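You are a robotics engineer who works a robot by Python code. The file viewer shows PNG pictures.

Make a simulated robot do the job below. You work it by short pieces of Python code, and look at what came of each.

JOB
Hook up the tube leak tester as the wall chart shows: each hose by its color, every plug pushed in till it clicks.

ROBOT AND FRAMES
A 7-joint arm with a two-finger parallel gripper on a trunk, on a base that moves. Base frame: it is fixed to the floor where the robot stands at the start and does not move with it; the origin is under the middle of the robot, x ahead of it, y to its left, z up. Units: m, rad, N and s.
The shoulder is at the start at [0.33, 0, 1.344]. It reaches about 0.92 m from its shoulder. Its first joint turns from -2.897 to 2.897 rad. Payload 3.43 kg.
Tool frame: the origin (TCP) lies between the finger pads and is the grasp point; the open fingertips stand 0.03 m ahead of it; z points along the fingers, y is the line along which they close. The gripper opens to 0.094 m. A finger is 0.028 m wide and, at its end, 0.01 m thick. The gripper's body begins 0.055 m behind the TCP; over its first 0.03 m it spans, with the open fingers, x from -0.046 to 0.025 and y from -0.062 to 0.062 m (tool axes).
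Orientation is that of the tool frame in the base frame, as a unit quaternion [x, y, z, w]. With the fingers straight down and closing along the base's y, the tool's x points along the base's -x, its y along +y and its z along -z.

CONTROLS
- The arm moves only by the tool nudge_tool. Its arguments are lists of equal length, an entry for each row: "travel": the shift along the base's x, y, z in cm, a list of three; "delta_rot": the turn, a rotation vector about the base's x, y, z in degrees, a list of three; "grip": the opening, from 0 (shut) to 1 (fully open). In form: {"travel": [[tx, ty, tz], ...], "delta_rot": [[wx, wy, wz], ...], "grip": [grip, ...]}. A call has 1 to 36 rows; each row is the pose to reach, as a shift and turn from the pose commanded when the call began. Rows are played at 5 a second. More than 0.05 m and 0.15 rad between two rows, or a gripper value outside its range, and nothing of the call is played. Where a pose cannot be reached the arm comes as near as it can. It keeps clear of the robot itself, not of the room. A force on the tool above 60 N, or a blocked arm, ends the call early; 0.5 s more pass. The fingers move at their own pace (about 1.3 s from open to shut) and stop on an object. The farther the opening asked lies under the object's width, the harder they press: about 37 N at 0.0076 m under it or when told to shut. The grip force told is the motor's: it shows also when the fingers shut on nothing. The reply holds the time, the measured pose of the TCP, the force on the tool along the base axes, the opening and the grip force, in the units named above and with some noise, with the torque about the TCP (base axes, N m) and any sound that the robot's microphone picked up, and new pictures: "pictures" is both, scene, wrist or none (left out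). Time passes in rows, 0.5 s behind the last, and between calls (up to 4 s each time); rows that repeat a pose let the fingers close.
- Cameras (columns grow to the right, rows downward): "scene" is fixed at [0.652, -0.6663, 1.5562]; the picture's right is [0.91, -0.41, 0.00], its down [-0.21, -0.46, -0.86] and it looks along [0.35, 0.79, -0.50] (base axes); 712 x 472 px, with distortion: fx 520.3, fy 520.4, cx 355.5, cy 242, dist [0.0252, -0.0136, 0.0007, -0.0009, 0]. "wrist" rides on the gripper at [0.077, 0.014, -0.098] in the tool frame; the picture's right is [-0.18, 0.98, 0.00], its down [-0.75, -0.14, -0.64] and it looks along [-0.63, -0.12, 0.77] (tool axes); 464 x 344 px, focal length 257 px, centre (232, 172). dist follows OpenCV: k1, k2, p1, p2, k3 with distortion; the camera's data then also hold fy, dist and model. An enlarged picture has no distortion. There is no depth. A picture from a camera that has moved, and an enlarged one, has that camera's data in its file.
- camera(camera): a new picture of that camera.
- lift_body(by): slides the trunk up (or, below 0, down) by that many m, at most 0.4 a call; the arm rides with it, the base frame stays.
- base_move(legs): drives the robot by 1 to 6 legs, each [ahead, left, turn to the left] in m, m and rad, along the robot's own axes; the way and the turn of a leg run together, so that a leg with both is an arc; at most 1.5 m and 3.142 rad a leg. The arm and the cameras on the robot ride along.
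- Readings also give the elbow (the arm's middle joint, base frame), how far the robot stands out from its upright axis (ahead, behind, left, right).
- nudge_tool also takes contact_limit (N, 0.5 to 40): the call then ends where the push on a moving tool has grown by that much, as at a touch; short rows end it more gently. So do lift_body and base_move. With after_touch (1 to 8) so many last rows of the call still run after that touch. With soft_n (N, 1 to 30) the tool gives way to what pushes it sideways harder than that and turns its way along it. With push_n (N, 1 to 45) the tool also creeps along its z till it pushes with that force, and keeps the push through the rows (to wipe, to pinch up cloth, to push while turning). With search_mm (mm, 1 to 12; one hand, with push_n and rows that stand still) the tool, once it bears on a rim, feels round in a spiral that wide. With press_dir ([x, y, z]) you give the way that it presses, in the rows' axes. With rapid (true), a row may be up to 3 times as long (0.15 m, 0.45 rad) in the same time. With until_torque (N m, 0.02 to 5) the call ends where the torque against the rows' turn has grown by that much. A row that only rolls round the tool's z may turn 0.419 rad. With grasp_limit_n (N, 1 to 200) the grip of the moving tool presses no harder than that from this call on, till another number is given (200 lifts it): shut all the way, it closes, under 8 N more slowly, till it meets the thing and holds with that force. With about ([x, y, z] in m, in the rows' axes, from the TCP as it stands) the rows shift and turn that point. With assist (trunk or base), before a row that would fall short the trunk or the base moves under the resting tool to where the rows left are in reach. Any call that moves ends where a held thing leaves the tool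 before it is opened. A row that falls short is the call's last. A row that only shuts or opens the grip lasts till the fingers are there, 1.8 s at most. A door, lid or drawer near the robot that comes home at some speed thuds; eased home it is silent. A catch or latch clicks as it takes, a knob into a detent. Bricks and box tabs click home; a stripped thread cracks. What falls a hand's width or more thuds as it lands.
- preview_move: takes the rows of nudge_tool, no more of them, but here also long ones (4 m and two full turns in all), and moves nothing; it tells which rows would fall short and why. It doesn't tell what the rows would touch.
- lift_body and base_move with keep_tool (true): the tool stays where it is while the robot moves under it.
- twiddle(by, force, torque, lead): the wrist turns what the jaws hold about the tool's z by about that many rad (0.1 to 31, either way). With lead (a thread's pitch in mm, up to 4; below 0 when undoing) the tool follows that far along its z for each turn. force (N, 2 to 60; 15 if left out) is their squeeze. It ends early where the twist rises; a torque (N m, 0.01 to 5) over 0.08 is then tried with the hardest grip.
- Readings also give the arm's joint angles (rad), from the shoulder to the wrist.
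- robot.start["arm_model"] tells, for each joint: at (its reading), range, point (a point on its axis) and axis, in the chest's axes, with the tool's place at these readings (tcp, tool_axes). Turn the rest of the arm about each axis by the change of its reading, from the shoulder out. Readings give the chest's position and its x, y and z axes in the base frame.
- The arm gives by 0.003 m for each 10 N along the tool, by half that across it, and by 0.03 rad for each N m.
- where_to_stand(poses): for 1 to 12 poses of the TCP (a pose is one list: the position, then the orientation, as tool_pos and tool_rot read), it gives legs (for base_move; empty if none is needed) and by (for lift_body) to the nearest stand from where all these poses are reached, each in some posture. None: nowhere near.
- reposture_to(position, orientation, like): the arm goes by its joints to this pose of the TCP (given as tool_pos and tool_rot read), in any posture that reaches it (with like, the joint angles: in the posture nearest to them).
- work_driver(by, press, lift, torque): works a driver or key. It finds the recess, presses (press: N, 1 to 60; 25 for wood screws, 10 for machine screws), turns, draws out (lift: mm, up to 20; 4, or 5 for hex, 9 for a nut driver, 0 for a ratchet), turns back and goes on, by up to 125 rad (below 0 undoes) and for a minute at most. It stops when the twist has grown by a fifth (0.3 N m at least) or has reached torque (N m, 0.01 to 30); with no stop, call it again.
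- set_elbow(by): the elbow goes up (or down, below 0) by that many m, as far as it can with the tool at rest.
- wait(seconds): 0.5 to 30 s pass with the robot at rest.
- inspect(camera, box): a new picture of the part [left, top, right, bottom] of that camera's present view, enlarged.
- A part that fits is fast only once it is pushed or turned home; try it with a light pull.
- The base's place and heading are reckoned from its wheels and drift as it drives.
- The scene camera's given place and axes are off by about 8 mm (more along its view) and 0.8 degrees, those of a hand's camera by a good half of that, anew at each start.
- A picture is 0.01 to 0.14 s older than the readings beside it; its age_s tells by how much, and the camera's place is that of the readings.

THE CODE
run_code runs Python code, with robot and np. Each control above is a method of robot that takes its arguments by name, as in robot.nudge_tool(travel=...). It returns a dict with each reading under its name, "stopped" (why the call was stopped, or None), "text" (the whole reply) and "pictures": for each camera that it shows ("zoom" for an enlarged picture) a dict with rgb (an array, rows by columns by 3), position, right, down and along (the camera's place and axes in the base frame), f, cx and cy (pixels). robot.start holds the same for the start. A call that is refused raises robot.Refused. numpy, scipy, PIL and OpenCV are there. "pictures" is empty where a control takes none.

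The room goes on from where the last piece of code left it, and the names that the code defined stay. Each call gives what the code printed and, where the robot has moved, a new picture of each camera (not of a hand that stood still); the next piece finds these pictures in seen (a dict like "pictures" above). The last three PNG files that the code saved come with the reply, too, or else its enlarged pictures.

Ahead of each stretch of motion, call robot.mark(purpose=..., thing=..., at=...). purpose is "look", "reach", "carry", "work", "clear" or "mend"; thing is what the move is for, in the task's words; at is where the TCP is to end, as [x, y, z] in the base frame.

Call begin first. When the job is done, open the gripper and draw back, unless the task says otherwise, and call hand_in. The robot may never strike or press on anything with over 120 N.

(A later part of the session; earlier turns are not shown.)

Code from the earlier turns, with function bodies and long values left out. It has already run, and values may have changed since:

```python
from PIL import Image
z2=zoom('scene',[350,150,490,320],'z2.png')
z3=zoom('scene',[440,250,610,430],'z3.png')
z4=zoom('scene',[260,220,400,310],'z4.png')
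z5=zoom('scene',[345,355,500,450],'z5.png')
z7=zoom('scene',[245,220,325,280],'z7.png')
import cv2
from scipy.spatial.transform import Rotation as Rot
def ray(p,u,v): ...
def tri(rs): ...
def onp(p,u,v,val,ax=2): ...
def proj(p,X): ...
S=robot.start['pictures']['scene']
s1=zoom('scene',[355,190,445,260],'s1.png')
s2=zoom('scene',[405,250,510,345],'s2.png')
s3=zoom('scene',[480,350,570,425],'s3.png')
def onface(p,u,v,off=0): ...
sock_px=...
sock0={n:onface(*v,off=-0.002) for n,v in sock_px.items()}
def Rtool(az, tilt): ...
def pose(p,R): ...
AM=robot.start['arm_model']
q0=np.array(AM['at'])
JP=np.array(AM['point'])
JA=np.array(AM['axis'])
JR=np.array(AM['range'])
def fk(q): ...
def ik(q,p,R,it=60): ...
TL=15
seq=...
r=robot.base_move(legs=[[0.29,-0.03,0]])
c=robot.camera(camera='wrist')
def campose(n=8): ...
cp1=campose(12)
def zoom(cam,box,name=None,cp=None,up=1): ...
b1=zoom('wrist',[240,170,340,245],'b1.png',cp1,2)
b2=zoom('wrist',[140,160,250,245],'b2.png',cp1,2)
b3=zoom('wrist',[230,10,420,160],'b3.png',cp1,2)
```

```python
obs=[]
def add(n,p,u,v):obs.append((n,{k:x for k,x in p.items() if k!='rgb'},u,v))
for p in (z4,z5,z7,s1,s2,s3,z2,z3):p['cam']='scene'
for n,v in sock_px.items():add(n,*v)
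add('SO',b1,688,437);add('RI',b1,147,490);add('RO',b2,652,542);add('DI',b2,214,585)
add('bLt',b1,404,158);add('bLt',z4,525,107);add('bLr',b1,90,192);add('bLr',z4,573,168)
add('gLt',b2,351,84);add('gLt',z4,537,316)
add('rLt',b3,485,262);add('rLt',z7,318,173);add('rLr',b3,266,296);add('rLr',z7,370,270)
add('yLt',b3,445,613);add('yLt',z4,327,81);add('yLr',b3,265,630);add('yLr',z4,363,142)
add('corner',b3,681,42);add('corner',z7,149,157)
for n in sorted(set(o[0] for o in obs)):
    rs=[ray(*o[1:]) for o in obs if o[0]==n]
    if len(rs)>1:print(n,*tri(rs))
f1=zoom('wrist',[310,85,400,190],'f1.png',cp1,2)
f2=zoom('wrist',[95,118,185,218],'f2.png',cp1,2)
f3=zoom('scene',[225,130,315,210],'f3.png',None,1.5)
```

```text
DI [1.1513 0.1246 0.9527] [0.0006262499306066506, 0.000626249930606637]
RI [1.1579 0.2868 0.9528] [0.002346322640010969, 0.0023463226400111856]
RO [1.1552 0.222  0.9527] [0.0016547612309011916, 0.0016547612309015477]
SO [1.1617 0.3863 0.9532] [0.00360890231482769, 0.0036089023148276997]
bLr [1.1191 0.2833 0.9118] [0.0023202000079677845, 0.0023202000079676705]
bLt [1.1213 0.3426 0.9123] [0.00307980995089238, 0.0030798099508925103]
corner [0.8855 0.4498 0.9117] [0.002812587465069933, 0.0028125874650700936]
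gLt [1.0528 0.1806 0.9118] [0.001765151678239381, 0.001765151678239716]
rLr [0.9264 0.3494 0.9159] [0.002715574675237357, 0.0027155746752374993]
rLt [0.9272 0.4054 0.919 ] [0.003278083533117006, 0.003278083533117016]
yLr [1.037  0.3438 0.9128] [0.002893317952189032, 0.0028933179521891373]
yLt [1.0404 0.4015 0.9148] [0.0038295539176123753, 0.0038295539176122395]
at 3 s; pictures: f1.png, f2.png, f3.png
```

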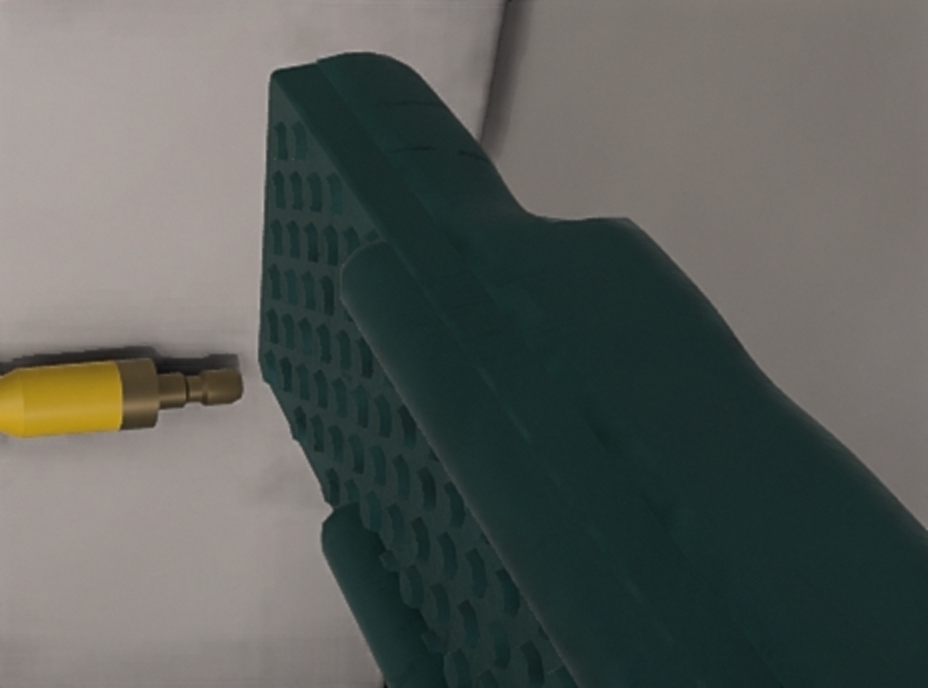

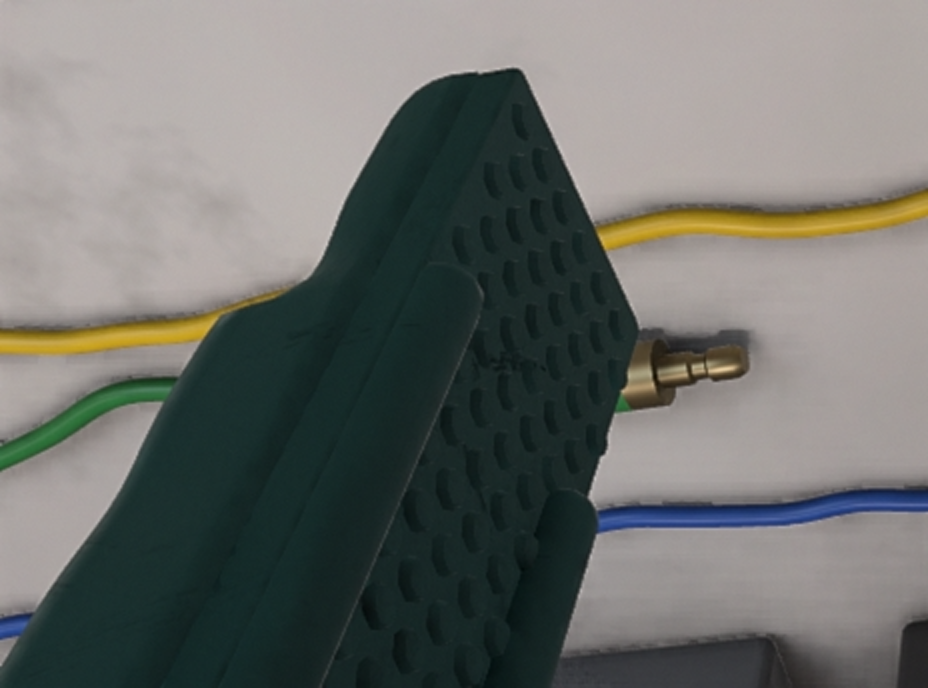

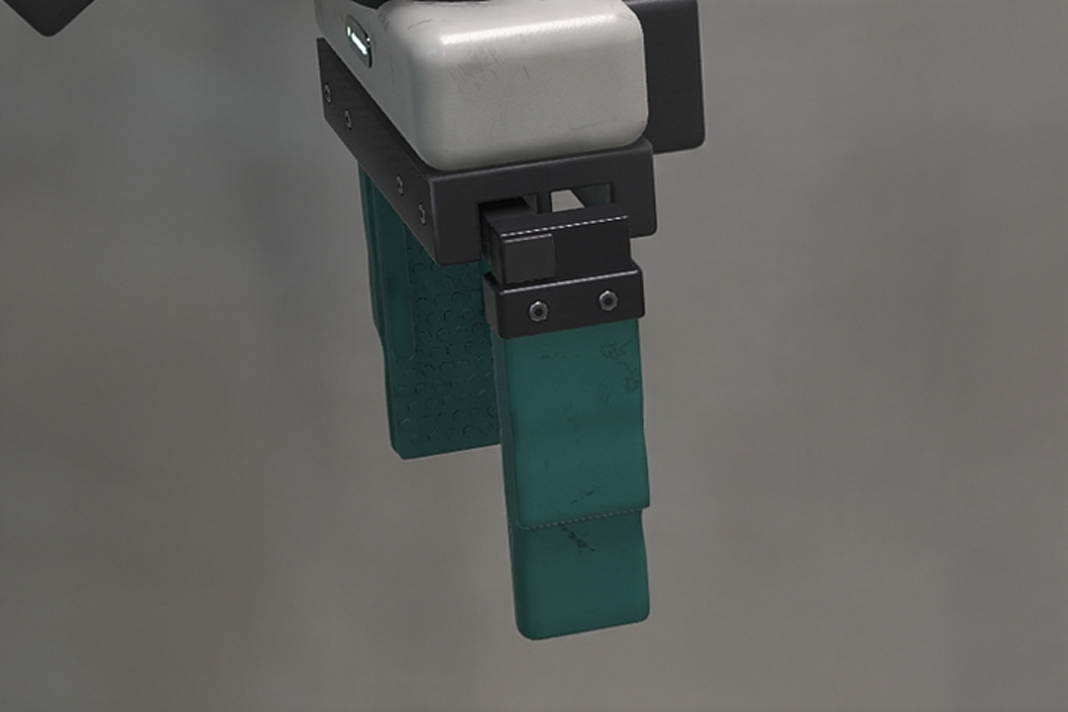

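```python
from scipy.optimize import least_squares
def camR(p):return Rot.from_matrix(np.c_[p['right'],p['down'],p['along']])
mlog=[]
def logm(r,p):
    Rt=Rot.from_quat(r['tool_rot']);mlog.append((Rt.inv().apply(p['position']-np.array(r['tool_pos'])),Rt.inv()*camR(p)))
logm(robot.start,robot.start['pictures']['wrist']);logm(r,c['pictures']['wrist'])
def mount():
    m=np.mean([a for a,b in mlog],0);n0=np.array([.077,.014,-.098])
    return np.clip(m,n0-.0005,n0+.0005),Rot.concatenate([b for a,b in mlog]).mean()
print([ (a,b.as_matrix().T.ravel()) for a,b in mlog])
tobs=[]  # tool-fixed points: (pic,u,v,point in tool, tool pos, tool rot, sigma m)
def addt(p,u,v,pt,tp,tr,s=.0006):tobs.append(({k:x for k,x in p.items() if k!='rgb'},u,v,np.array(pt),np.array(tp),tr,s))
def tool_of(p):
    m,Rm=mount();Rt=camR(p)*Rm.inv();return p['position']-Rt.apply(m),Rt
tp,tr=tool_of(f1)
hw=.0135;g=.0473
addt(f1,272,72,[hw,g,.0297],tp,tr);addt(f1,259,362,[-hw,g,.0297],tp,tr);addt(f2,521,68,[hw,-g,.0297],tp,tr);addt(f2,638,330,[-hw,-g,.0297],tp,tr)
addt(f3,402,459,[hw,g,.0297],tp,tr,.001);addt(f3,586,630,[0,-.055,.029],tp,tr,.0012)
cal=np.zeros(12)
def fix(p,x=None):
    x=cal if x is None else x
    d=x[:6] if p['cam']=='scene' else x[6:12]
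    M=np.c_[p['right'],p['down'],p['along']];q=dict(p);M2=M@Rot.from_rotvec(d[3:]).as_matrix()
    q.update(position=p['position']+M@d[:3],right=M2[:,0],down=M2[:,1],along=M2[:,2]);return q
PT={}
known={} # name -> (xyz, sigma)
SN=['SO','RI','RO','DI','DO','TI','TT','GI']
def ba(verbose=True):
    global cal,PT,ZP,FACE
    names=sorted(set(o[0] for o in obs))
    X0=[]
    for n in names:
        oo=[o for o in obs if o[0]==n]
        X0.append(PT[n] if n in PT else sock0[n] if n in sock0 else onp(*oo[0][1:],.914))
    def res(x,rep=False):
        P=dict(zip(names,x[16:].reshape(-1,3)));zp,zs,fc,fk_=x[12:16]
        out=[x[:3]/np.array([.008,.008,.012]),x[3:6]/.012,x[6:9]/.004,x[9:12]/.007]
        for n,p,u,v in obs:
            q=fix(p,x);dist=(P[n]-q['position'])@q['along']
            e=(proj(q,P[n])-[u,v])/q['f']*dist;out.append(e/(.0004+.0012*dist if p['cam']=='wrist' else .0006))
            if rep and np.abs(e).max()>.0012:print('  res',n,p['cam'],(e*1000).round(1))
        for p,u,v,pt,tp,tr,s in tobs:
            if p['cam']=='wrist':tp,tr=tool_of(p)
            q=fix(p,x);X=tp+tr.apply(pt);e=(proj(q,X)-[u,v])/q['f']*((X-q['position'])@q['along']);out.append(e/s)
            if rep and np.abs(e).max()>.001:print('  tres',pt,p['cam'],(e*1000).round(1))
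        for n in names:
            if n in SN:out.append(np.array([P[n][2]-zs,P[n][0]-fc-fk_*P[n][1]])/.0003)
            elif len(n)==3 and n[0] in 'rygb' and n[1] in 'LR':out.append(np.array([P[n][2]-zp])/.0006)
            if n in known:out.append((P[n]-known[n][0])/known[n][1])
        return np.concatenate(out)
    s=least_squares(res,np.r_[cal,.914,.953,1.144,.05,np.ravel(X0)],loss='soft_l1',f_scale=2)
    cal=s.x[:12];PT=dict(zip(names,s.x[16:].reshape(-1,3)));ZP=s.x[12];FACE=s.x[13:16]
    sd=np.sqrt(np.diag(np.linalg.inv(s.jac.T@s.jac)))
    print('cost',s.cost,'cal',cal,'\nzp,zs,face',s.x[12:16],sd[12:16],np.degrees(np.arctan(s.x[15])));res(s.x,True)
    if verbose:
        for i,n in enumerate(names):print(n,PT[n],(sd[16+3*i:19+3*i]*1000).round(1))
b4=zoom('wrist',[0,185,80,245],'b4.png',cp1,2)
ba()
```

```text
[(array([ 0.0778,  0.0135, -0.0984]), array([-0.1848,  0.9828,  0.0021, -0.7534, -0.1403, -0.6425, -0.6311, -0.1203,  0.7663])), (array([ 0.0777,  0.0131, -0.0993]), array([-0.1838,  0.983 ,  0.0014, -0.7539, -0.1401, -0.6418, -0.6307, -0.119 ,  0.7669]))]
cost 5.684575660619187 cal [-0.0059 -0.0074  0.0098 -0.0116  0.0026 -0.0113 -0.0025 -0.0008  0.005   0.001   0.0028  0.0063] 
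zp,zs,face [0.9084 0.9502 1.1432 0.0382] [0.0029 0.0027 0.0037 0.0052] 2.1868016552752683
DI [1.148  0.1247 0.9502] [3.6 2.2 2.7]
DO [1.1455 0.0609 0.9501] [3.6 2.7 2.7]
GI [ 1.1349 -0.217   0.9502] [4.  5.1 2.7]
RI [1.1541 0.2844 0.9502] [3.7 1.8 2.7]
RO [1.1516 0.2205 0.9501] [3.6 1.8 2.7]
SO [1.1578 0.3826 0.9502] [3.8 2.2 2.7]
TI [ 1.1417 -0.0384  0.9501] [3.7 3.4 2.7]
TT [ 1.1392 -0.1062  0.9502] [3.8 4.  2.7]
bLr [1.1168 0.2814 0.9084] [3.4 1.8 3. ]
bLt [1.1192 0.3402 0.9084] [3.5 2.  3. ]
corner [0.8874 0.4528 0.8989] [1.5 2.5 3.2]
gLt [1.0513 0.1798 0.9084] [2.6 1.7 2.9]
rLr [0.927  0.3484 0.9083] [1.5 1.5 2.9]
rLt [0.9286 0.4062 0.9087] [1.6 1.9 2.9]
yLr [1.0359 0.3415 0.9081] [2.5 1.7 2.9]
yLt [1.0402 0.3999 0.9085] [2.7 2.1 3. ]
at 3 s; pictures: b4.png
```

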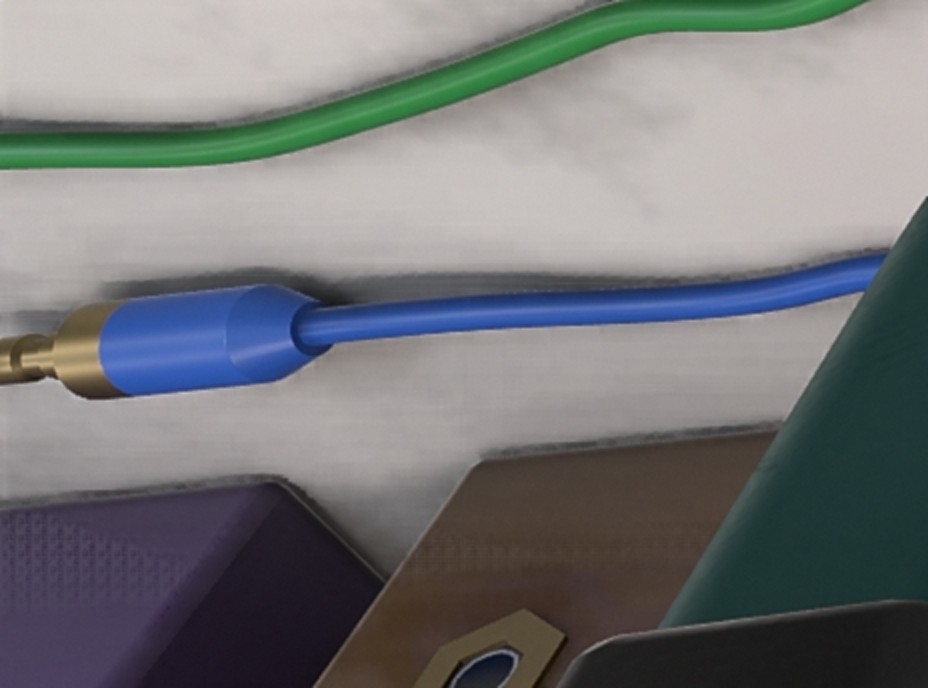

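```python
add('bRr',b4,310,326)
for n,a,b in [('rR',(134,324),(66,196)),('yR',(362,256),(292,133)),('bR',(647,208),(558,93)),('gR',(643,380),(542,249))]:
    add(n+'t',z5,*a);add(n+'r',z5,*b)
add('gLr',z4,596,394)
ba()
B=fix(b1)
for n,q in [('tip',(404,158)),('shoulder',(295,169)),('collar',(251,173)),('cone',(134,184)),('rear',(90,192))]:print(n,onp(B,*q,ZP))
d=(PT['bLt']-B['position'])@B['along'];print('dia',85/B['f']*d,'nipple',42/B['f']*d,'hole',52/B['f']*((PT['RI']-B['position'])@B['along']))
W=dict(c['pictures']['wrist']);W['cam']='wrist';tp,tr=tool_of(W);W=fix(W)
for q in [(431,208),(58,255),(447,190),(55,240)]:print(tr.inv().apply(onp(W,*q,tp[2]+.055)-tp))
Z3=fix(z3);Z2=fix(z2)
print('box base',[onp(B,*q,ZP-.0085) for q in [(270,293),(450,273),(810,238)]],'table edge',onp(B,925,300,ZP-.0085))
```

```text
cost 5.742737999094672 cal [-0.0063 -0.0069  0.0088 -0.0113  0.003  -0.0111 -0.0026 -0.0008  0.0051  0.0009  0.0035  0.0064] 
zp,zs,face [0.9082 0.9499 1.1434 0.0389] [0.0028 0.0025 0.0036 0.0047] 2.228537805794847
DI [1.1482 0.1247 0.9499] [3.5 2.1 2.5]
DO [1.1457 0.0607 0.9499] [3.5 2.6 2.5]
GI [ 1.1349 -0.2175  0.9499] [4.  4.8 2.5]
RI [1.1545 0.2846 0.9499] [3.5 1.6 2.5]
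RO [1.152  0.2206 0.9499] [3.4 1.7 2.5]
SO [1.1583 0.3829 0.9499] [3.5 1.9 2.5]
TI [ 1.1419 -0.0386  0.9499] [3.6 3.3 2.5]
TT [ 1.1393 -0.1066  0.9499] [3.8 3.8 2.5]
bLr [1.1171 0.2815 0.9082] [3.2 1.6 2.8]
bLt [1.1195 0.3403 0.9082] [3.3 1.7 2.9]
bRr [ 1.0981 -0.133   0.9082] [3.5 4.  2.9]
bRt [ 1.0951 -0.1929  0.9082] [3.7 4.7 2.8]
corner [0.8874 0.453  0.8987] [1.5 2.3 3.1]
gLr [1.0505 0.1203 0.9082] [2.7 2.3 2.8]
gLt [1.0515 0.1798 0.9081] [2.5 1.6 2.8]
gRr [ 1.0502 -0.1938  0.9082] [3.3 4.6 2.8]
gRt [ 1.0495 -0.2535  0.9082] [3.4 5.2 2.8]
rLr [0.9271 0.3485 0.9081] [1.5 1.3 2.8]
rLt [0.9288 0.4064 0.9085] [1.5 1.7 2.8]
rRr [ 0.9079 -0.1062  0.9082] [2.1 3.7 2.8]
rRt [ 0.9057 -0.1666  0.9082] [2.3 4.2 2.8]
yLr [1.0362 0.3417 0.9079] [2.4 1.5 2.8]
yLt [1.0404 0.4001 0.9083] [2.6 1.8 2.8]
yRr [ 0.9966 -0.1113  0.9082] [2.6 3.8 2.8]
yRt [ 0.991  -0.1717  0.9082] [2.7 4.3 2.8]
tip [1.1194 0.3403 0.9082]
shoulder [1.1184 0.3201 0.9082]
collar [1.1179 0.3119 0.9082]
cone [1.1167 0.29   0.9082]
rear [1.1172 0.2816 0.9082]
dia 0.015831553370161674 nipple 0.007822649900550474 hole 0.00960412644092057
[ 0.0242  0.0467 -0.055 ]
[ 0.0235 -0.047  -0.055 ]
[ 0.0296  0.0484 -0.055 ]
[ 0.0298 -0.0436 -0.055 ]
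box base [array([1.1602, 0.3126, 0.8997]), array([1.1611, 0.3485, 0.8997]), array([1.1644, 0.4189, 0.8997])] table edge [1.1869 0.4427 0.8997]
at 3 s; pictures: none, as the robot has not moved
```

```python
TL=12
UP=np.array([0,0,1.])
def U(az):a=np.radians(az);return np.array([np.cos(a),np.sin(a),0])
ST={'p':np.array(r['tool_pos']),'R':Rot.from_quat(r['tool_rot']),'g':1.0,'r':r}
def upd(r,show=True):
    ST.update(p=np.array(r['tool_pos']),R=Rot.from_quat(r['tool_rot']),r=r)
    if show:
        skip=('chest axes','robot x','trunk travel')
        print(' | '.join(l for l in r['text'].split('\n') if not l.startswith(skip)))
    return r
def rows(ctrl,R,g=None,step=.04,rstep=.135,rwin=(0,1),gwin=(0,.7),nmin=3):
    # Bezier path from the present pose through control points, eased at both ends
    P=np.array([ST['p']]+[np.array(c,float) for c in ctrl]);t=np.linspace(0,1,400)[:,None]
    from math import comb
    n=len(P)-1;C=sum(comb(n,i)*t**i*(1-t)**(n-i)*P[i] for i in range(n+1))
    L=np.r_[0,np.cumsum(np.linalg.norm(np.diff(C,axis=0),axis=1))]+np.linspace(0,1e-9,400)
    rv=(R*ST['R'].inv()).as_rotvec();g=ST['g'] if g is None else g
    for N in range(nmin,37):
        u=np.arange(N+1)/N;s=.5*u+.5*(3*u*u-2*u**3)
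        X=np.c_[[np.interp(s*L[-1],L,C[:,k]) for k in range(3)]].T
        w=np.clip((u-rwin[0])/(rwin[1]-rwin[0]),0,1);w=.6*w+.4*(3*w*w-2*w**3)
        if np.linalg.norm(np.diff(X,axis=0),axis=1).max()<=step and np.diff(w).max()*np.linalg.norm(rv)<=rstep:break
    gg=ST['g']+(g-ST['g'])*np.clip((u-gwin[0])/(gwin[1]-gwin[0]),0,1)
    return dict(travel=((X[1:]-ST['p'])*100).tolist(),delta_rot=np.degrees(w[1:,None]*rv).tolist(),grip=gg[1:].tolist())
def play(rw,**k):
    r=robot.nudge_tool(**rw,**k);ST['g']=rw['grip'][-1];return upd(r)
def plug_az(n):d=PT[n+'t']-PT[n+'r'];return np.degrees(np.arctan2(d[1],d[0]))
def grasp_pose(n,clear=.0012,back=.0045):
    az=plug_az(n);R=Rtool(az,TL);mid=(PT[n+'t']+PT[n+'r'])/2
    c=mid+U(az)*(.0095-back)          # the fingertips' front corner, just behind the plug's shoulder
    c[2]=ZTAB+clear+.028*np.sin(np.radians(TL))
    return c-R.apply([-.014,0,.03]),R
ZTAB=ZP-.008
G,RG=grasp_pose('bL');print(G,plug_az('bL'))
pre=G+[-.022,0,.05]
rw=rows([[1.04,.29,1.12],pre+[-.01,0,.07],pre],RG,g=.058/.094,rwin=(0,.8))
print(robot.preview_move(**rw)['text'],len(rw['grip']))
robot.mark(purpose='reach',thing='blue hose, left plug',at=(G+[-.016,0,0]).tolist())
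r=play(rw)
```

```text
[1.1177 0.296  0.9337] 87.65670593331997
every row is in reach 18
clock: 7.0 | tool_pos: [1.0956, 0.2942, 0.9852] | tool_rot: [-0.689, 0.717, 0.073, 0.074] | wrist_force: [0.8, 0.0, -0.4] | moment: [0.02, 0.0, 0.0] | gripper_width: 0.0569 | gripper_force: 0.0 | joint angles: [-1.26, 1.225, 1.51, 1.328, -1.014, -1.552, -1.588] | elbow: [0.7714, 0.2949, 1.2193] | joints allow a turn about the tool's z of: [3.142, -2.269] | stands out: [0.849, 0.45, 0.413, 0.307] | chest position: [0.6284, -0.0242, 1.3434]
at 7 s; pictures: scene, wrist
```

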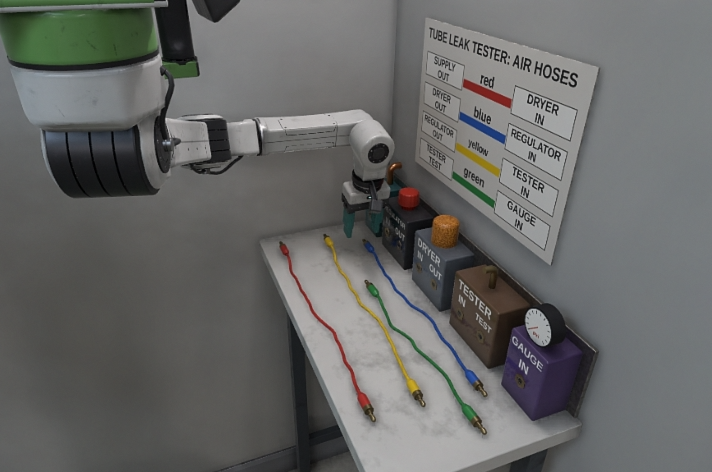

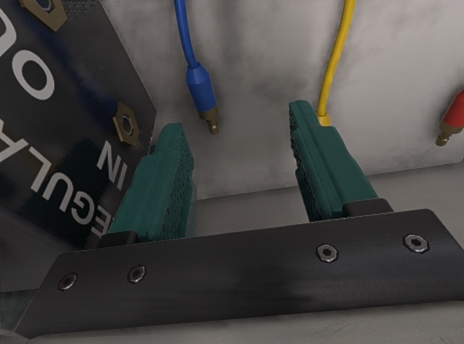

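```python
logm(r,seen['wrist'])
c1=zoom('wrist',[105,55,230,150],'c1.png',None,2)
c2=zoom('wrist',[280,60,464,190],'c2.png',None,2)
c3=zoom('scene',[320,190,410,260],'c3.png',None,1.5)
for p,ns in ((c1,['bLt','bLr','RI']),(c2,['rLt','yLr']),(c3,['bLt','yLt','RI'])):
    for n in ns:print(n,proj(fix(p),PT[n]))
tp,tr=tool_of(c1);g=.0569/2+.0003;print(tp)
print(proj(fix(c1),tp+tr.apply([hw,-g,.0297])),proj(fix(c2),tp+tr.apply([hw,g,.0297])),proj(fix(c2),tp+tr.apply([-hw,g,.0297])),proj(fix(c3),tp+tr.apply([hw,g,.0297])),proj(fix(c3),tp+tr.apply([hw,-g,.0297])),proj(fix(c3),tp+tr.apply([-hw,-g,.0297])))
```

```text
bLt [786.0439 568.7517]
bLr [622.8053  76.5119]
RI [142.232  512.2514]
rLt [797.1803 445.7558]
yLr [191.1079 285.1421]
bLt [516.4058 502.4302]
yLt [121.034  451.2618]
RI [757.6867 430.6623]
[1.0939 0.2957 0.9848]
[550.7995 481.5376] [ 35.4737 230.5025] [ 47.5864 447.8169] [393.3552 484.8089] [627.0604 440.8488] [582.6732 367.0483]
at 7 s; pictures: c1.png, c2.png, c3.png
```

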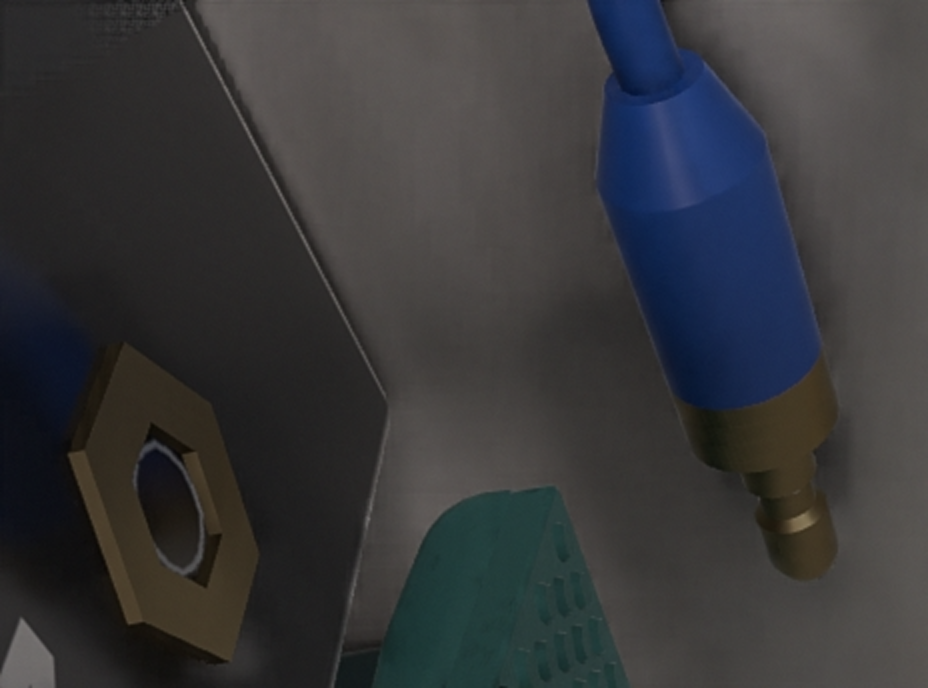

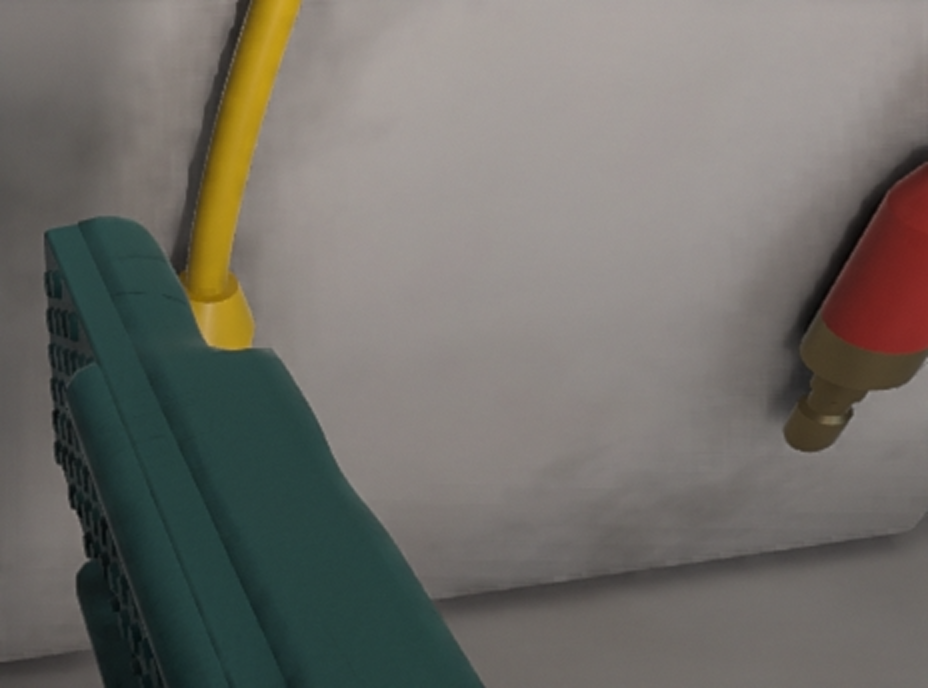

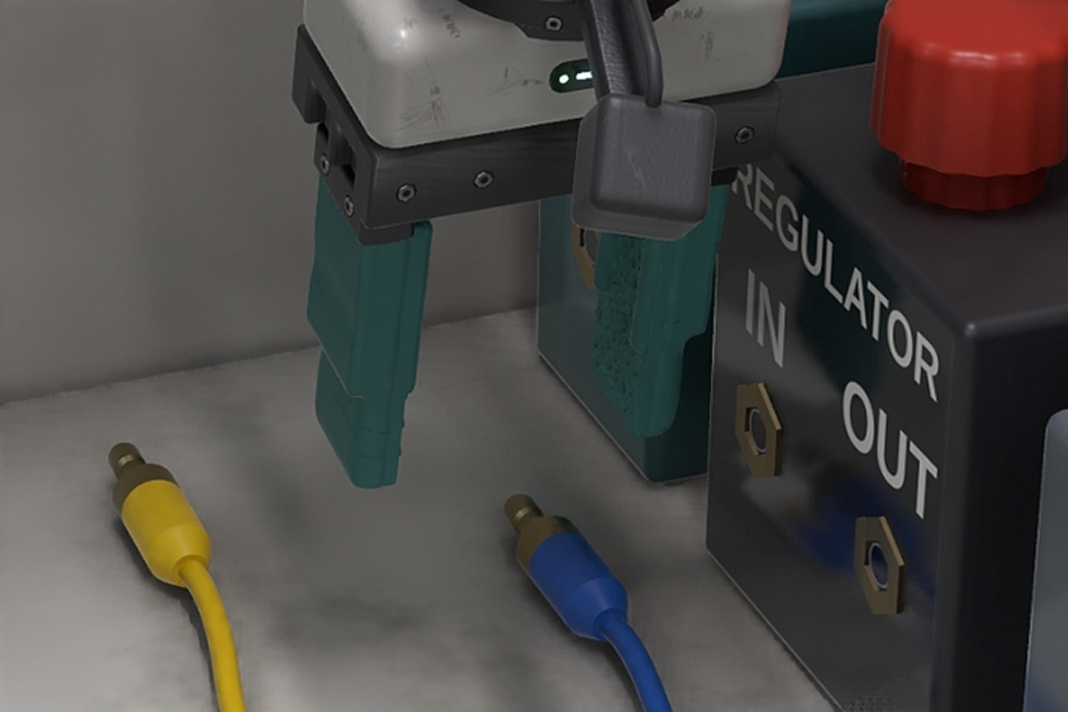

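```python
add('bLt',c1,805,563);add('bLr',c1,655,77);add('RI',c1,171,502);add('rLt',c2,808,439);add('yLr',c2,208,287)
addt(c1,556,486,[hw,-g,.0297],tp,tr);addt(c2,44,231,[hw,g,.0297],tp,tr)
tpm=(tp+np.array(r['tool_pos'])+pre)/3
addt(c3,397,484,[hw,g,.0297],tpm,tr,.001);addt(c3,636,439,[hw,-g,.0297],tpm,tr,.001);addt(c3,590,364,[-hw,-g,.0297],tpm,tr,.001)
ba()
print([a for a,b in mlog]);print(c1['position'],seen['wrist']['position'])
ZTAB=ZP-.008
G,RG=grasp_pose('bL');print(G,plug_az('bL'))
print('table edge',onp(fix(c2),440,599,ZTAB),onp(fix(c2),912,531,ZTAB),'box',onp(fix(c1),386,402,ZTAB))
```

```text
cost 9.422246936115776 cal [-0.0058 -0.0072  0.0116 -0.0119  0.0018 -0.009  -0.0034 -0.0006  0.0048  0.0032  0.0032  0.0071] 
zp,zs,face [0.9086 0.95   1.1417 0.0392] [0.0008 0.0009 0.0016 0.0042] 2.2448026316720897
  tres [ 0.    -0.055  0.029] scene [-0.4 -1.1]
  tres [0.0135 0.0288 0.0297] scene [ 1.3 -0.1]
DI [1.1465 0.1243 0.95  ] [1.1 1.1 0.9]
DO [1.144  0.0605 0.95  ] [1.4 1.5 0.9]
GI [ 1.1332 -0.2168  0.95  ] [2.4 1.8 0.9]
RI [1.1528 0.2838 0.95  ] [0.7 0.9 0.9]
RO [1.1503 0.22   0.95  ] [0.9 1.  0.9]
SO [1.1567 0.3818 0.95  ] [0.7 1.2 0.9]
TI [ 1.1401 -0.0385  0.95  ] [1.7 1.6 0.9]
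TT [ 1.1375 -0.1062  0.95  ] [2.  1.6 0.9]
bLr [1.1153 0.2811 0.9085] [0.6 0.8 0.9]
bLt [1.1179 0.3393 0.9085] [0.6 0.9 0.9]
bRr [ 1.0964 -0.1326  0.9086] [1.8 1.5 0.9]
bRt [ 1.0934 -0.1922  0.9086] [2.2 1.8 1. ]
corner [0.8866 0.4522 0.8994] [0.9 1.3 1.5]
gLr [1.0491 0.12   0.9086] [1.2 1.5 1. ]
gLt [1.0501 0.1794 0.9085] [0.9 0.9 0.9]
gRr [ 1.0487 -0.1931  0.9086] [2.2 1.8 1. ]
gRt [ 1.048  -0.2526  0.9086] [2.4 1.9 1. ]
rLr [0.9262 0.3479 0.9085] [0.6 0.8 0.9]
rLt [0.9279 0.4054 0.9087] [0.7 0.6 0.8]
rRr [ 0.9071 -0.1055  0.9086] [1.7 1.9 1. ]
rRt [ 0.9049 -0.1658  0.9086] [1.8 2.  1. ]
yLr [1.0348 0.3411 0.9085] [0.5 0.7 0.8]
yLt [1.0392 0.3992 0.9087] [0.7 1.  0.9]
yRr [ 0.9954 -0.1108  0.9086] [1.8 1.8 1. ]
yRt [ 0.9898 -0.1709  0.9086] [2.  1.9 1. ]
[array([ 0.0778,  0.0135, -0.0984]), array([ 0.0777,  0.0131, -0.0993]), array([ 0.0758,  0.0157, -0.0978])]
[1.0764 0.2005 1.0653] [1.0764 0.2005 1.0653]
[1.1159 0.2953 0.934 ] 87.45457508504927
table edge [0.9796 0.448  0.9006] [0.8876 0.4513 0.9006] box [1.156  0.3128 0.9006]
at 7 s; pictures: none, as the robot has not moved
```

```python
def upd(r,show=True,cmd=None,cmdR=None):
    p=np.array(r['tool_pos']);R=Rot.from_quat(r['tool_rot'])
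    if cmd is not None and r['stopped'] is None and np.linalg.norm(p-cmd)<.004:
        ST['n']=min(ST.get('n',1)+1,5);p=cmd+(p-cmd)/ST['n']
        R=Rot.from_rotvec((R*cmdR.inv()).as_rotvec()/ST['n'])*cmdR
    else:ST['n']=1
    ST.update(p=p,R=R,r=r)
    if show:
        skip=('chest','robot x','trunk travel','joints allow')
        print(' | '.join(l for l in r['text'].split('\n') if not l.startswith(skip)))
    return r
def play(rw,**k):
    cmd=ST['p']+np.array(rw['travel'][-1])/100;cmdR=Rot.from_rotvec(np.radians(rw['delta_rot'][-1]))*ST['R']
    r=robot.nudge_tool(**rw,**k);ST['g']=rw['grip'][-1]
    if 'push_n' in k or 'soft_n' in k:cmd=None
    return upd(r,True,cmd,cmdR)
def grip(g,**k):return play(dict(travel=[[0,0,0]],delta_rot=[[0,0,0]],grip=[g]),**k)
ST['p']=(tp+np.array(r['tool_pos']))/2;ST['n']=2
tgt=G-.0155*U(plug_az('bL')-90)
robot.mark(purpose='reach',thing='blue hose, left plug',at=tgt.tolist())
r=play(rows([tgt+[0,0,.03],tgt],RG,step=.012),contact_limit=5)
if r['stopped'] is None:r=grip(0)
d1=zoom('wrist',[170,60,300,190],'d1.png',None,2)
d2=zoom('scene',[325,215,405,275],'d2.png',None,1.5)
```

```text
clock: 9.4 | tool_pos: [1.1034, 0.2962, 0.9318] | tool_rot: [-0.688, 0.718, 0.072, 0.074] | wrist_force: [0.4, 0.2, 0.7] | moment: [0.02, -0.01, -0.01] | gripper_width: 0.0569 | gripper_force: 0.1 | joint angles: [-1.22, 1.164, 1.541, 1.216, -0.97, -1.457, -1.559] | elbow: [0.7775, 0.2846, 1.1981] | stands out: [0.857, 0.45, 0.406, 0.307]
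clock: 10.8 | tool_pos: [1.1037, 0.297, 0.9334] | tool_rot: [-0.688, 0.718, 0.073, 0.076] | wrist_force: [0.4, -0.4, -0.1] | mean force: [-0.04, 0.0, 0.17] | moment: [-0.02, 0.02, 0.01] | gripper_width: 0.015 | gripper_force: 36.9 | joint angles: [-1.22, 1.166, 1.541, 1.22, -0.967, -1.457, -1.562] | elbow: [0.7775, 0.2846, 1.1981] | stands out: [0.857, 0.45, 0.406, 0.307]
at 11 s; pictures: scene, wrist, d1.png, d2.png
```

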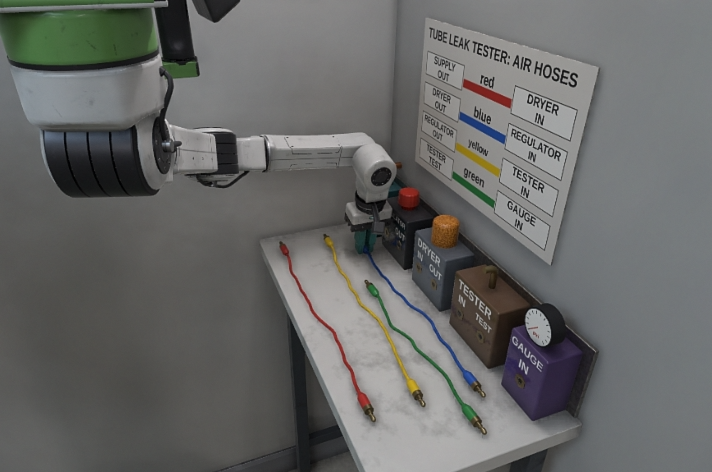

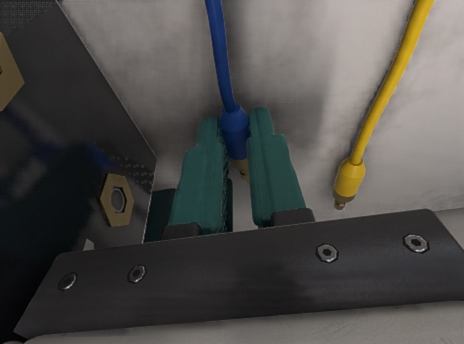

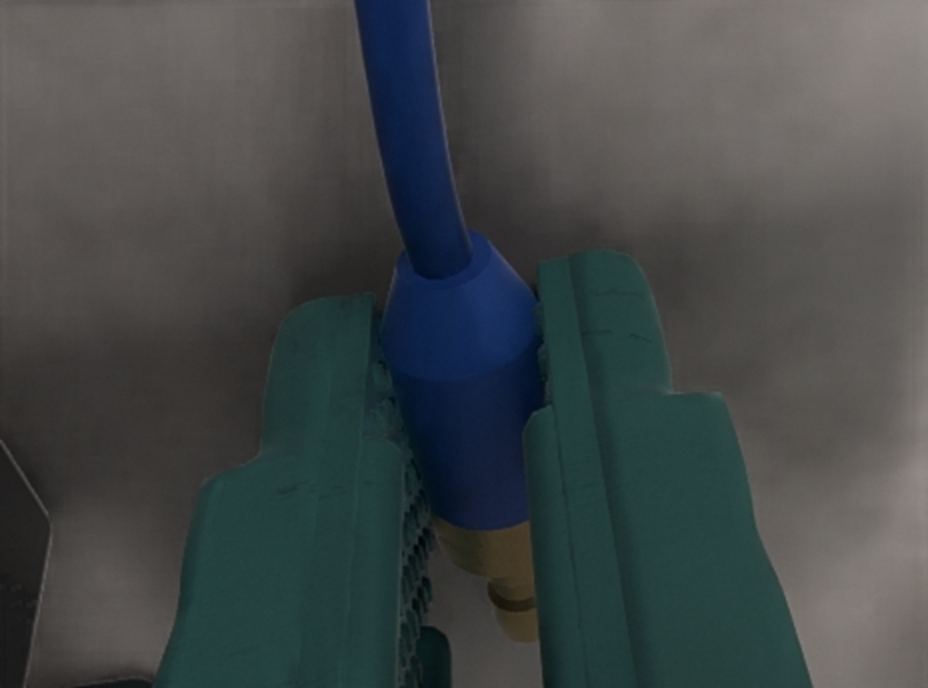

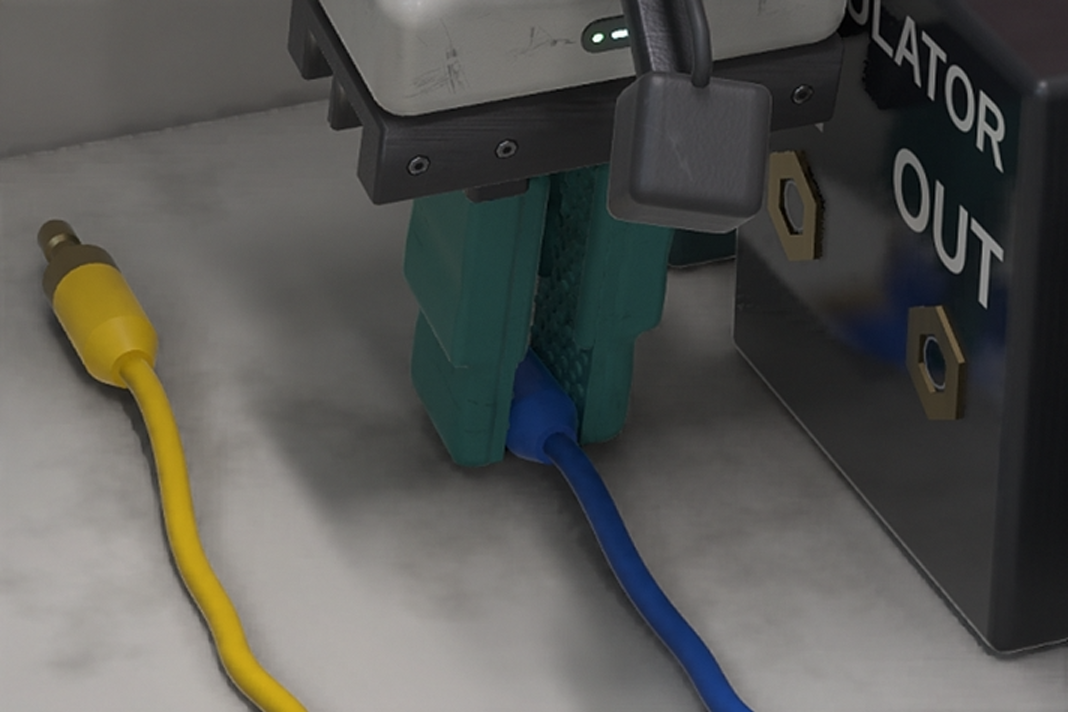

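```python
logm(r,seen['wrist'])
tp,tr=tool_of(d1);print(tp,ST['p'])
tip=tr.inv().apply(onp(fix(d1),522,630,ZP)-tp);rear=tr.inv().apply(onp(fix(d1),445,258,ZP)-tp);print(tip,rear,np.linalg.norm(tip-rear))
tip[1]=0
AZ=-2.3;RIN=Rtool(AZ,TL);N=U(AZ)
pre=PT['RI']-.008*N-RIN.apply(tip);print(pre)
robot.mark(purpose='carry',thing='blue hose plug to REGULATOR IN',at=pre.tolist())
r=play(rows([ST['p']+[-.01,0,.03],pre-.025*N,pre],RIN,rwin=(.1,.95)))
def look(s,tag):
    W=dict(robot.camera(camera='wrist')['pictures']['wrist']);logm(ST['r'],W)
    Sx=dict(S);Sx['cam']='scene';u,v=proj(fix(Sx),PT[s]-.03*N)
    a=zoom('wrist',[185,100,305,220],'lw.png',None,2);b=zoom('scene',[u-36,v-24,u+36,v+24],'ls.png',None,1.5)
    tp,tr=tool_of(a)
    for p in (a,b):print(p['cam'],'socket',proj(fix(p),PT[s]),'tip',proj(fix(p),tp+tr.apply(tip)))
    return a,b
lw,ls=look('RI','a')
```

```text
[1.1021 0.2966 0.9329] [1.102  0.2963 0.9333]
[-0.0362 -0.0004  0.0327] [0.0205 0.0007 0.0205] 0.05804460615406701
[1.1026 0.2858 0.9745]
clock: 15.1 | tool_pos: [1.1021, 0.2859, 0.9746] | tool_rot: [0.02, 0.994, -0.003, 0.105] | wrist_force: [0.3, -0.9, -1.4] | moment: [0.0, 0.01, 0.02] | gripper_width: 0.015 | gripper_force: 36.7 | joint angles: [-1.365, 1.26, 1.637, 1.33, -1.3, -1.225, 0.054] | elbow: [0.7341, 0.3126, 1.228] | stands out: [0.84, 0.45, 0.437, 0.307]
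wrist socket [489.2766 506.6205] tip [474.0904 454.8345]
scene socket [711.2145 316.6746] tip [657.7261 333.7008]
at 15 s; pictures: scene, wrist, lw.png, ls.png
```

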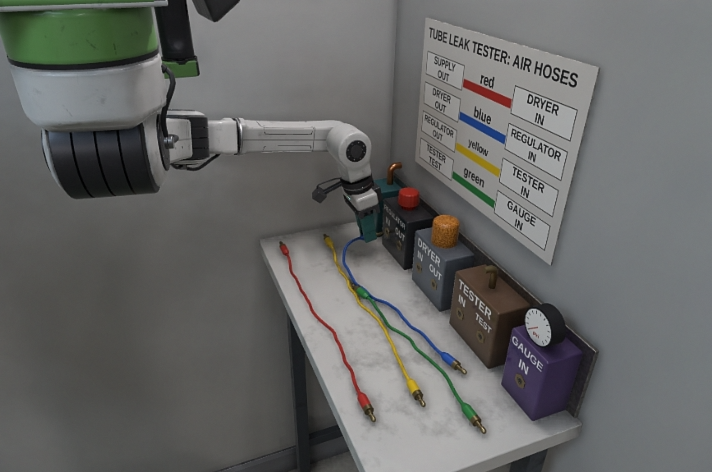

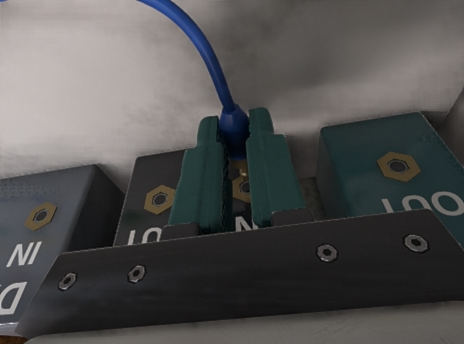

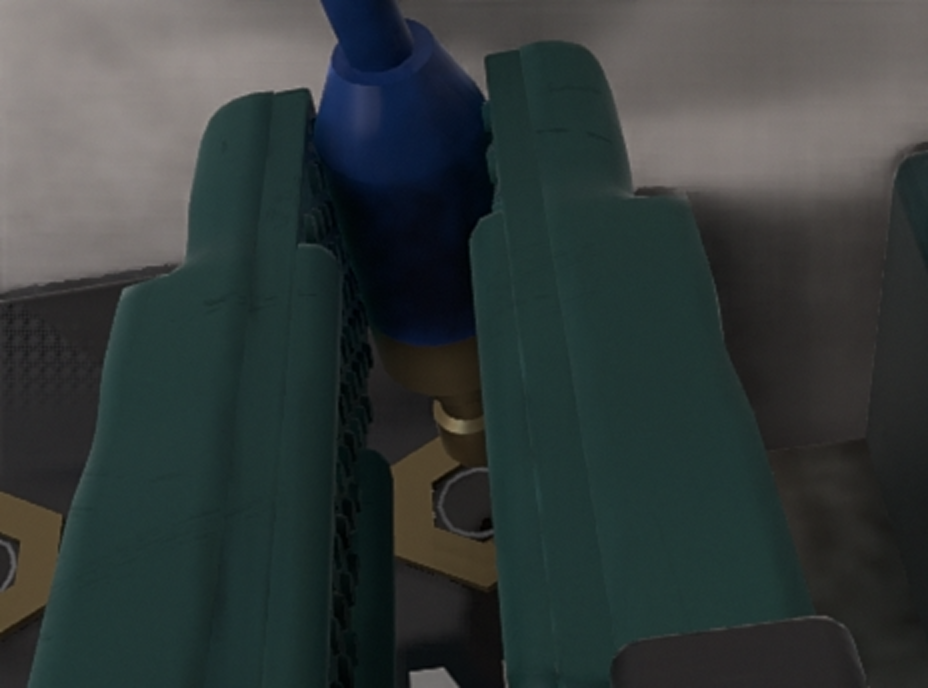

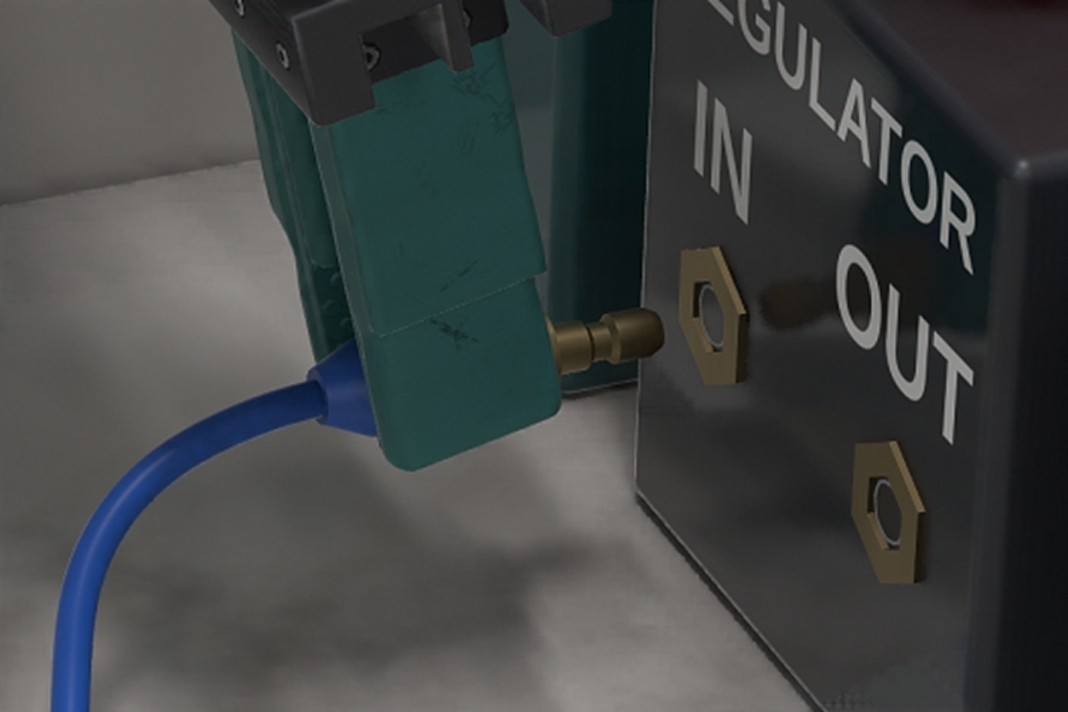

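```python
e1=zoom('wrist',[10,170,190,245],'e1.png',None,2);e2=zoom('wrist',[360,138,440,198],'e2.png',None,2)
for p,ns in ((e1,['DI','RO']),(e2,['SO'])):
    for n in ns:print(n,proj(fix(p),PT[n]))
T_=tri([ray(fix(lw),470,453),ray(fix(ls),660,330)]);S_=tri([ray(fix(lw),479,498),ray(fix(ls),711,316)]);R_=tri([ray(fix(lw),383,51),ray(fix(ls),318,395)])
print(T_,S_,R_,S_[0]-T_[0],T_[0]-R_[0])
```

```text
DI [157.0463 394.5147]
RO [777.0441 308.6681]
SO [482.824  337.4774]
(array([1.1433, 0.2834, 0.9494]), [0.0005387516936554699, 0.0005387516936559313]) (array([1.1519, 0.2829, 0.95  ]), [0.000755797009104515, 0.0007557970091046382]) (array([1.0854, 0.2863, 0.9495]), [0.00040766607403713476, 0.00040766607403732255]) [ 0.0087 -0.0004  0.0006] [ 0.0579 -0.0029 -0.0001]
at 15 s; pictures: e1.png, e2.png
```

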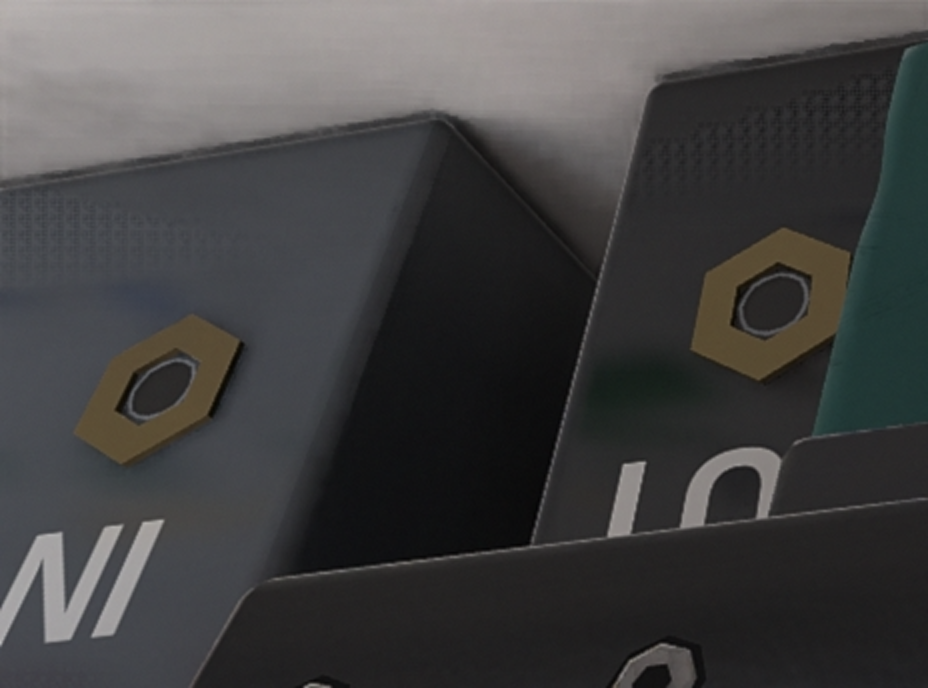

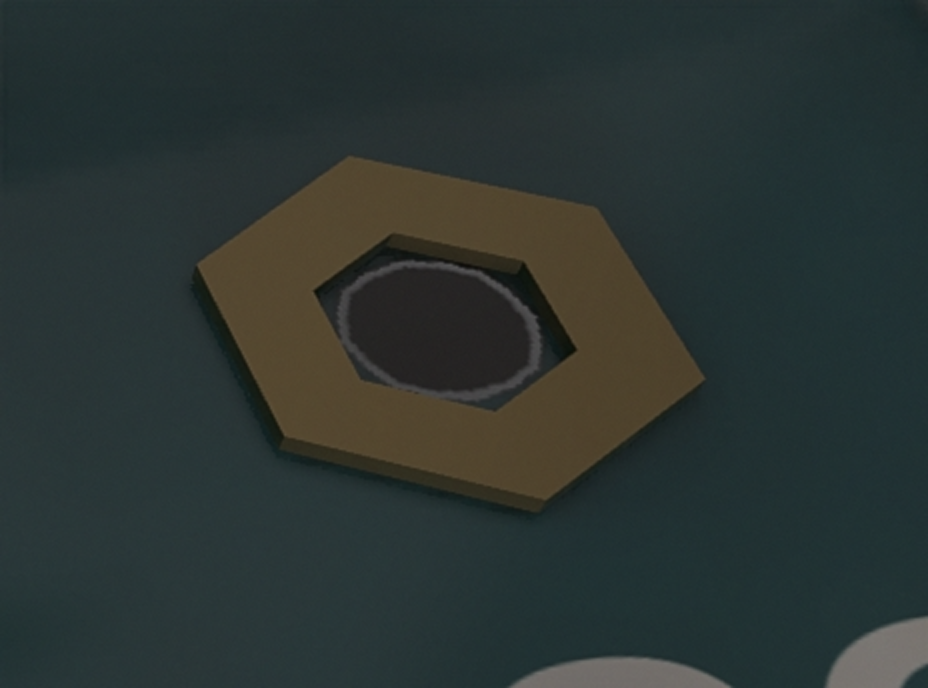

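```python
add('DI',e1,159,389);add('RO',e1,772,302);add('SO',e2,445,323);add('RI',lw,479,498)
ba(False)
d=S_[0]-T_[0];lat=d-(d@N)*N
tgt=ST['p']+d+.0225*N
robot.mark(purpose='work',thing='blue hose plug into REGULATOR IN',at=tgt.tolist())
r=play(rows([ST['p']+lat+.002*N,ST['p']+lat+.004*N,tgt],RIN,step=.0035),contact_limit=25)
lw,ls=look('RI','a')
```

```text
cost 14.599165943901543 cal [-0.0067 -0.007   0.0114 -0.0118  0.0025 -0.0074 -0.0033  0.0003  0.0042  0.0054  0.002   0.0083] 
zp,zs,face [0.9088 0.95   1.141  0.0406] [0.0006 0.0005 0.001  0.0034] 2.325802061481567
  tres [0.0135 0.0288 0.0297] scene [ 1.3 -0.2]
clock: 17.8 | tool_pos: [1.1304, 0.2836, 0.976] | tool_rot: [0.02, 0.995, -0.006, 0.099] | wrist_force: [-9.9, -2.3, 0.4] | moment: [-0.04, 0.15, -0.06] | gripper_width: 0.015 | gripper_force: 37.0 | joint angles: [-1.276, 1.26, 1.602, 1.218, -1.314, -1.237, 0.087] | elbow: [0.7612, 0.3001, 1.2291] | stands out: [0.869, 0.45, 0.43, 0.307]
wrist socket [457.5826 335.1981] tip [475.0274 449.1329]
scene socket [711.2563 317.018 ] tip [820.7913 292.5813]
at 18 s; pictures: scene, wrist, lw.png, ls.png
```

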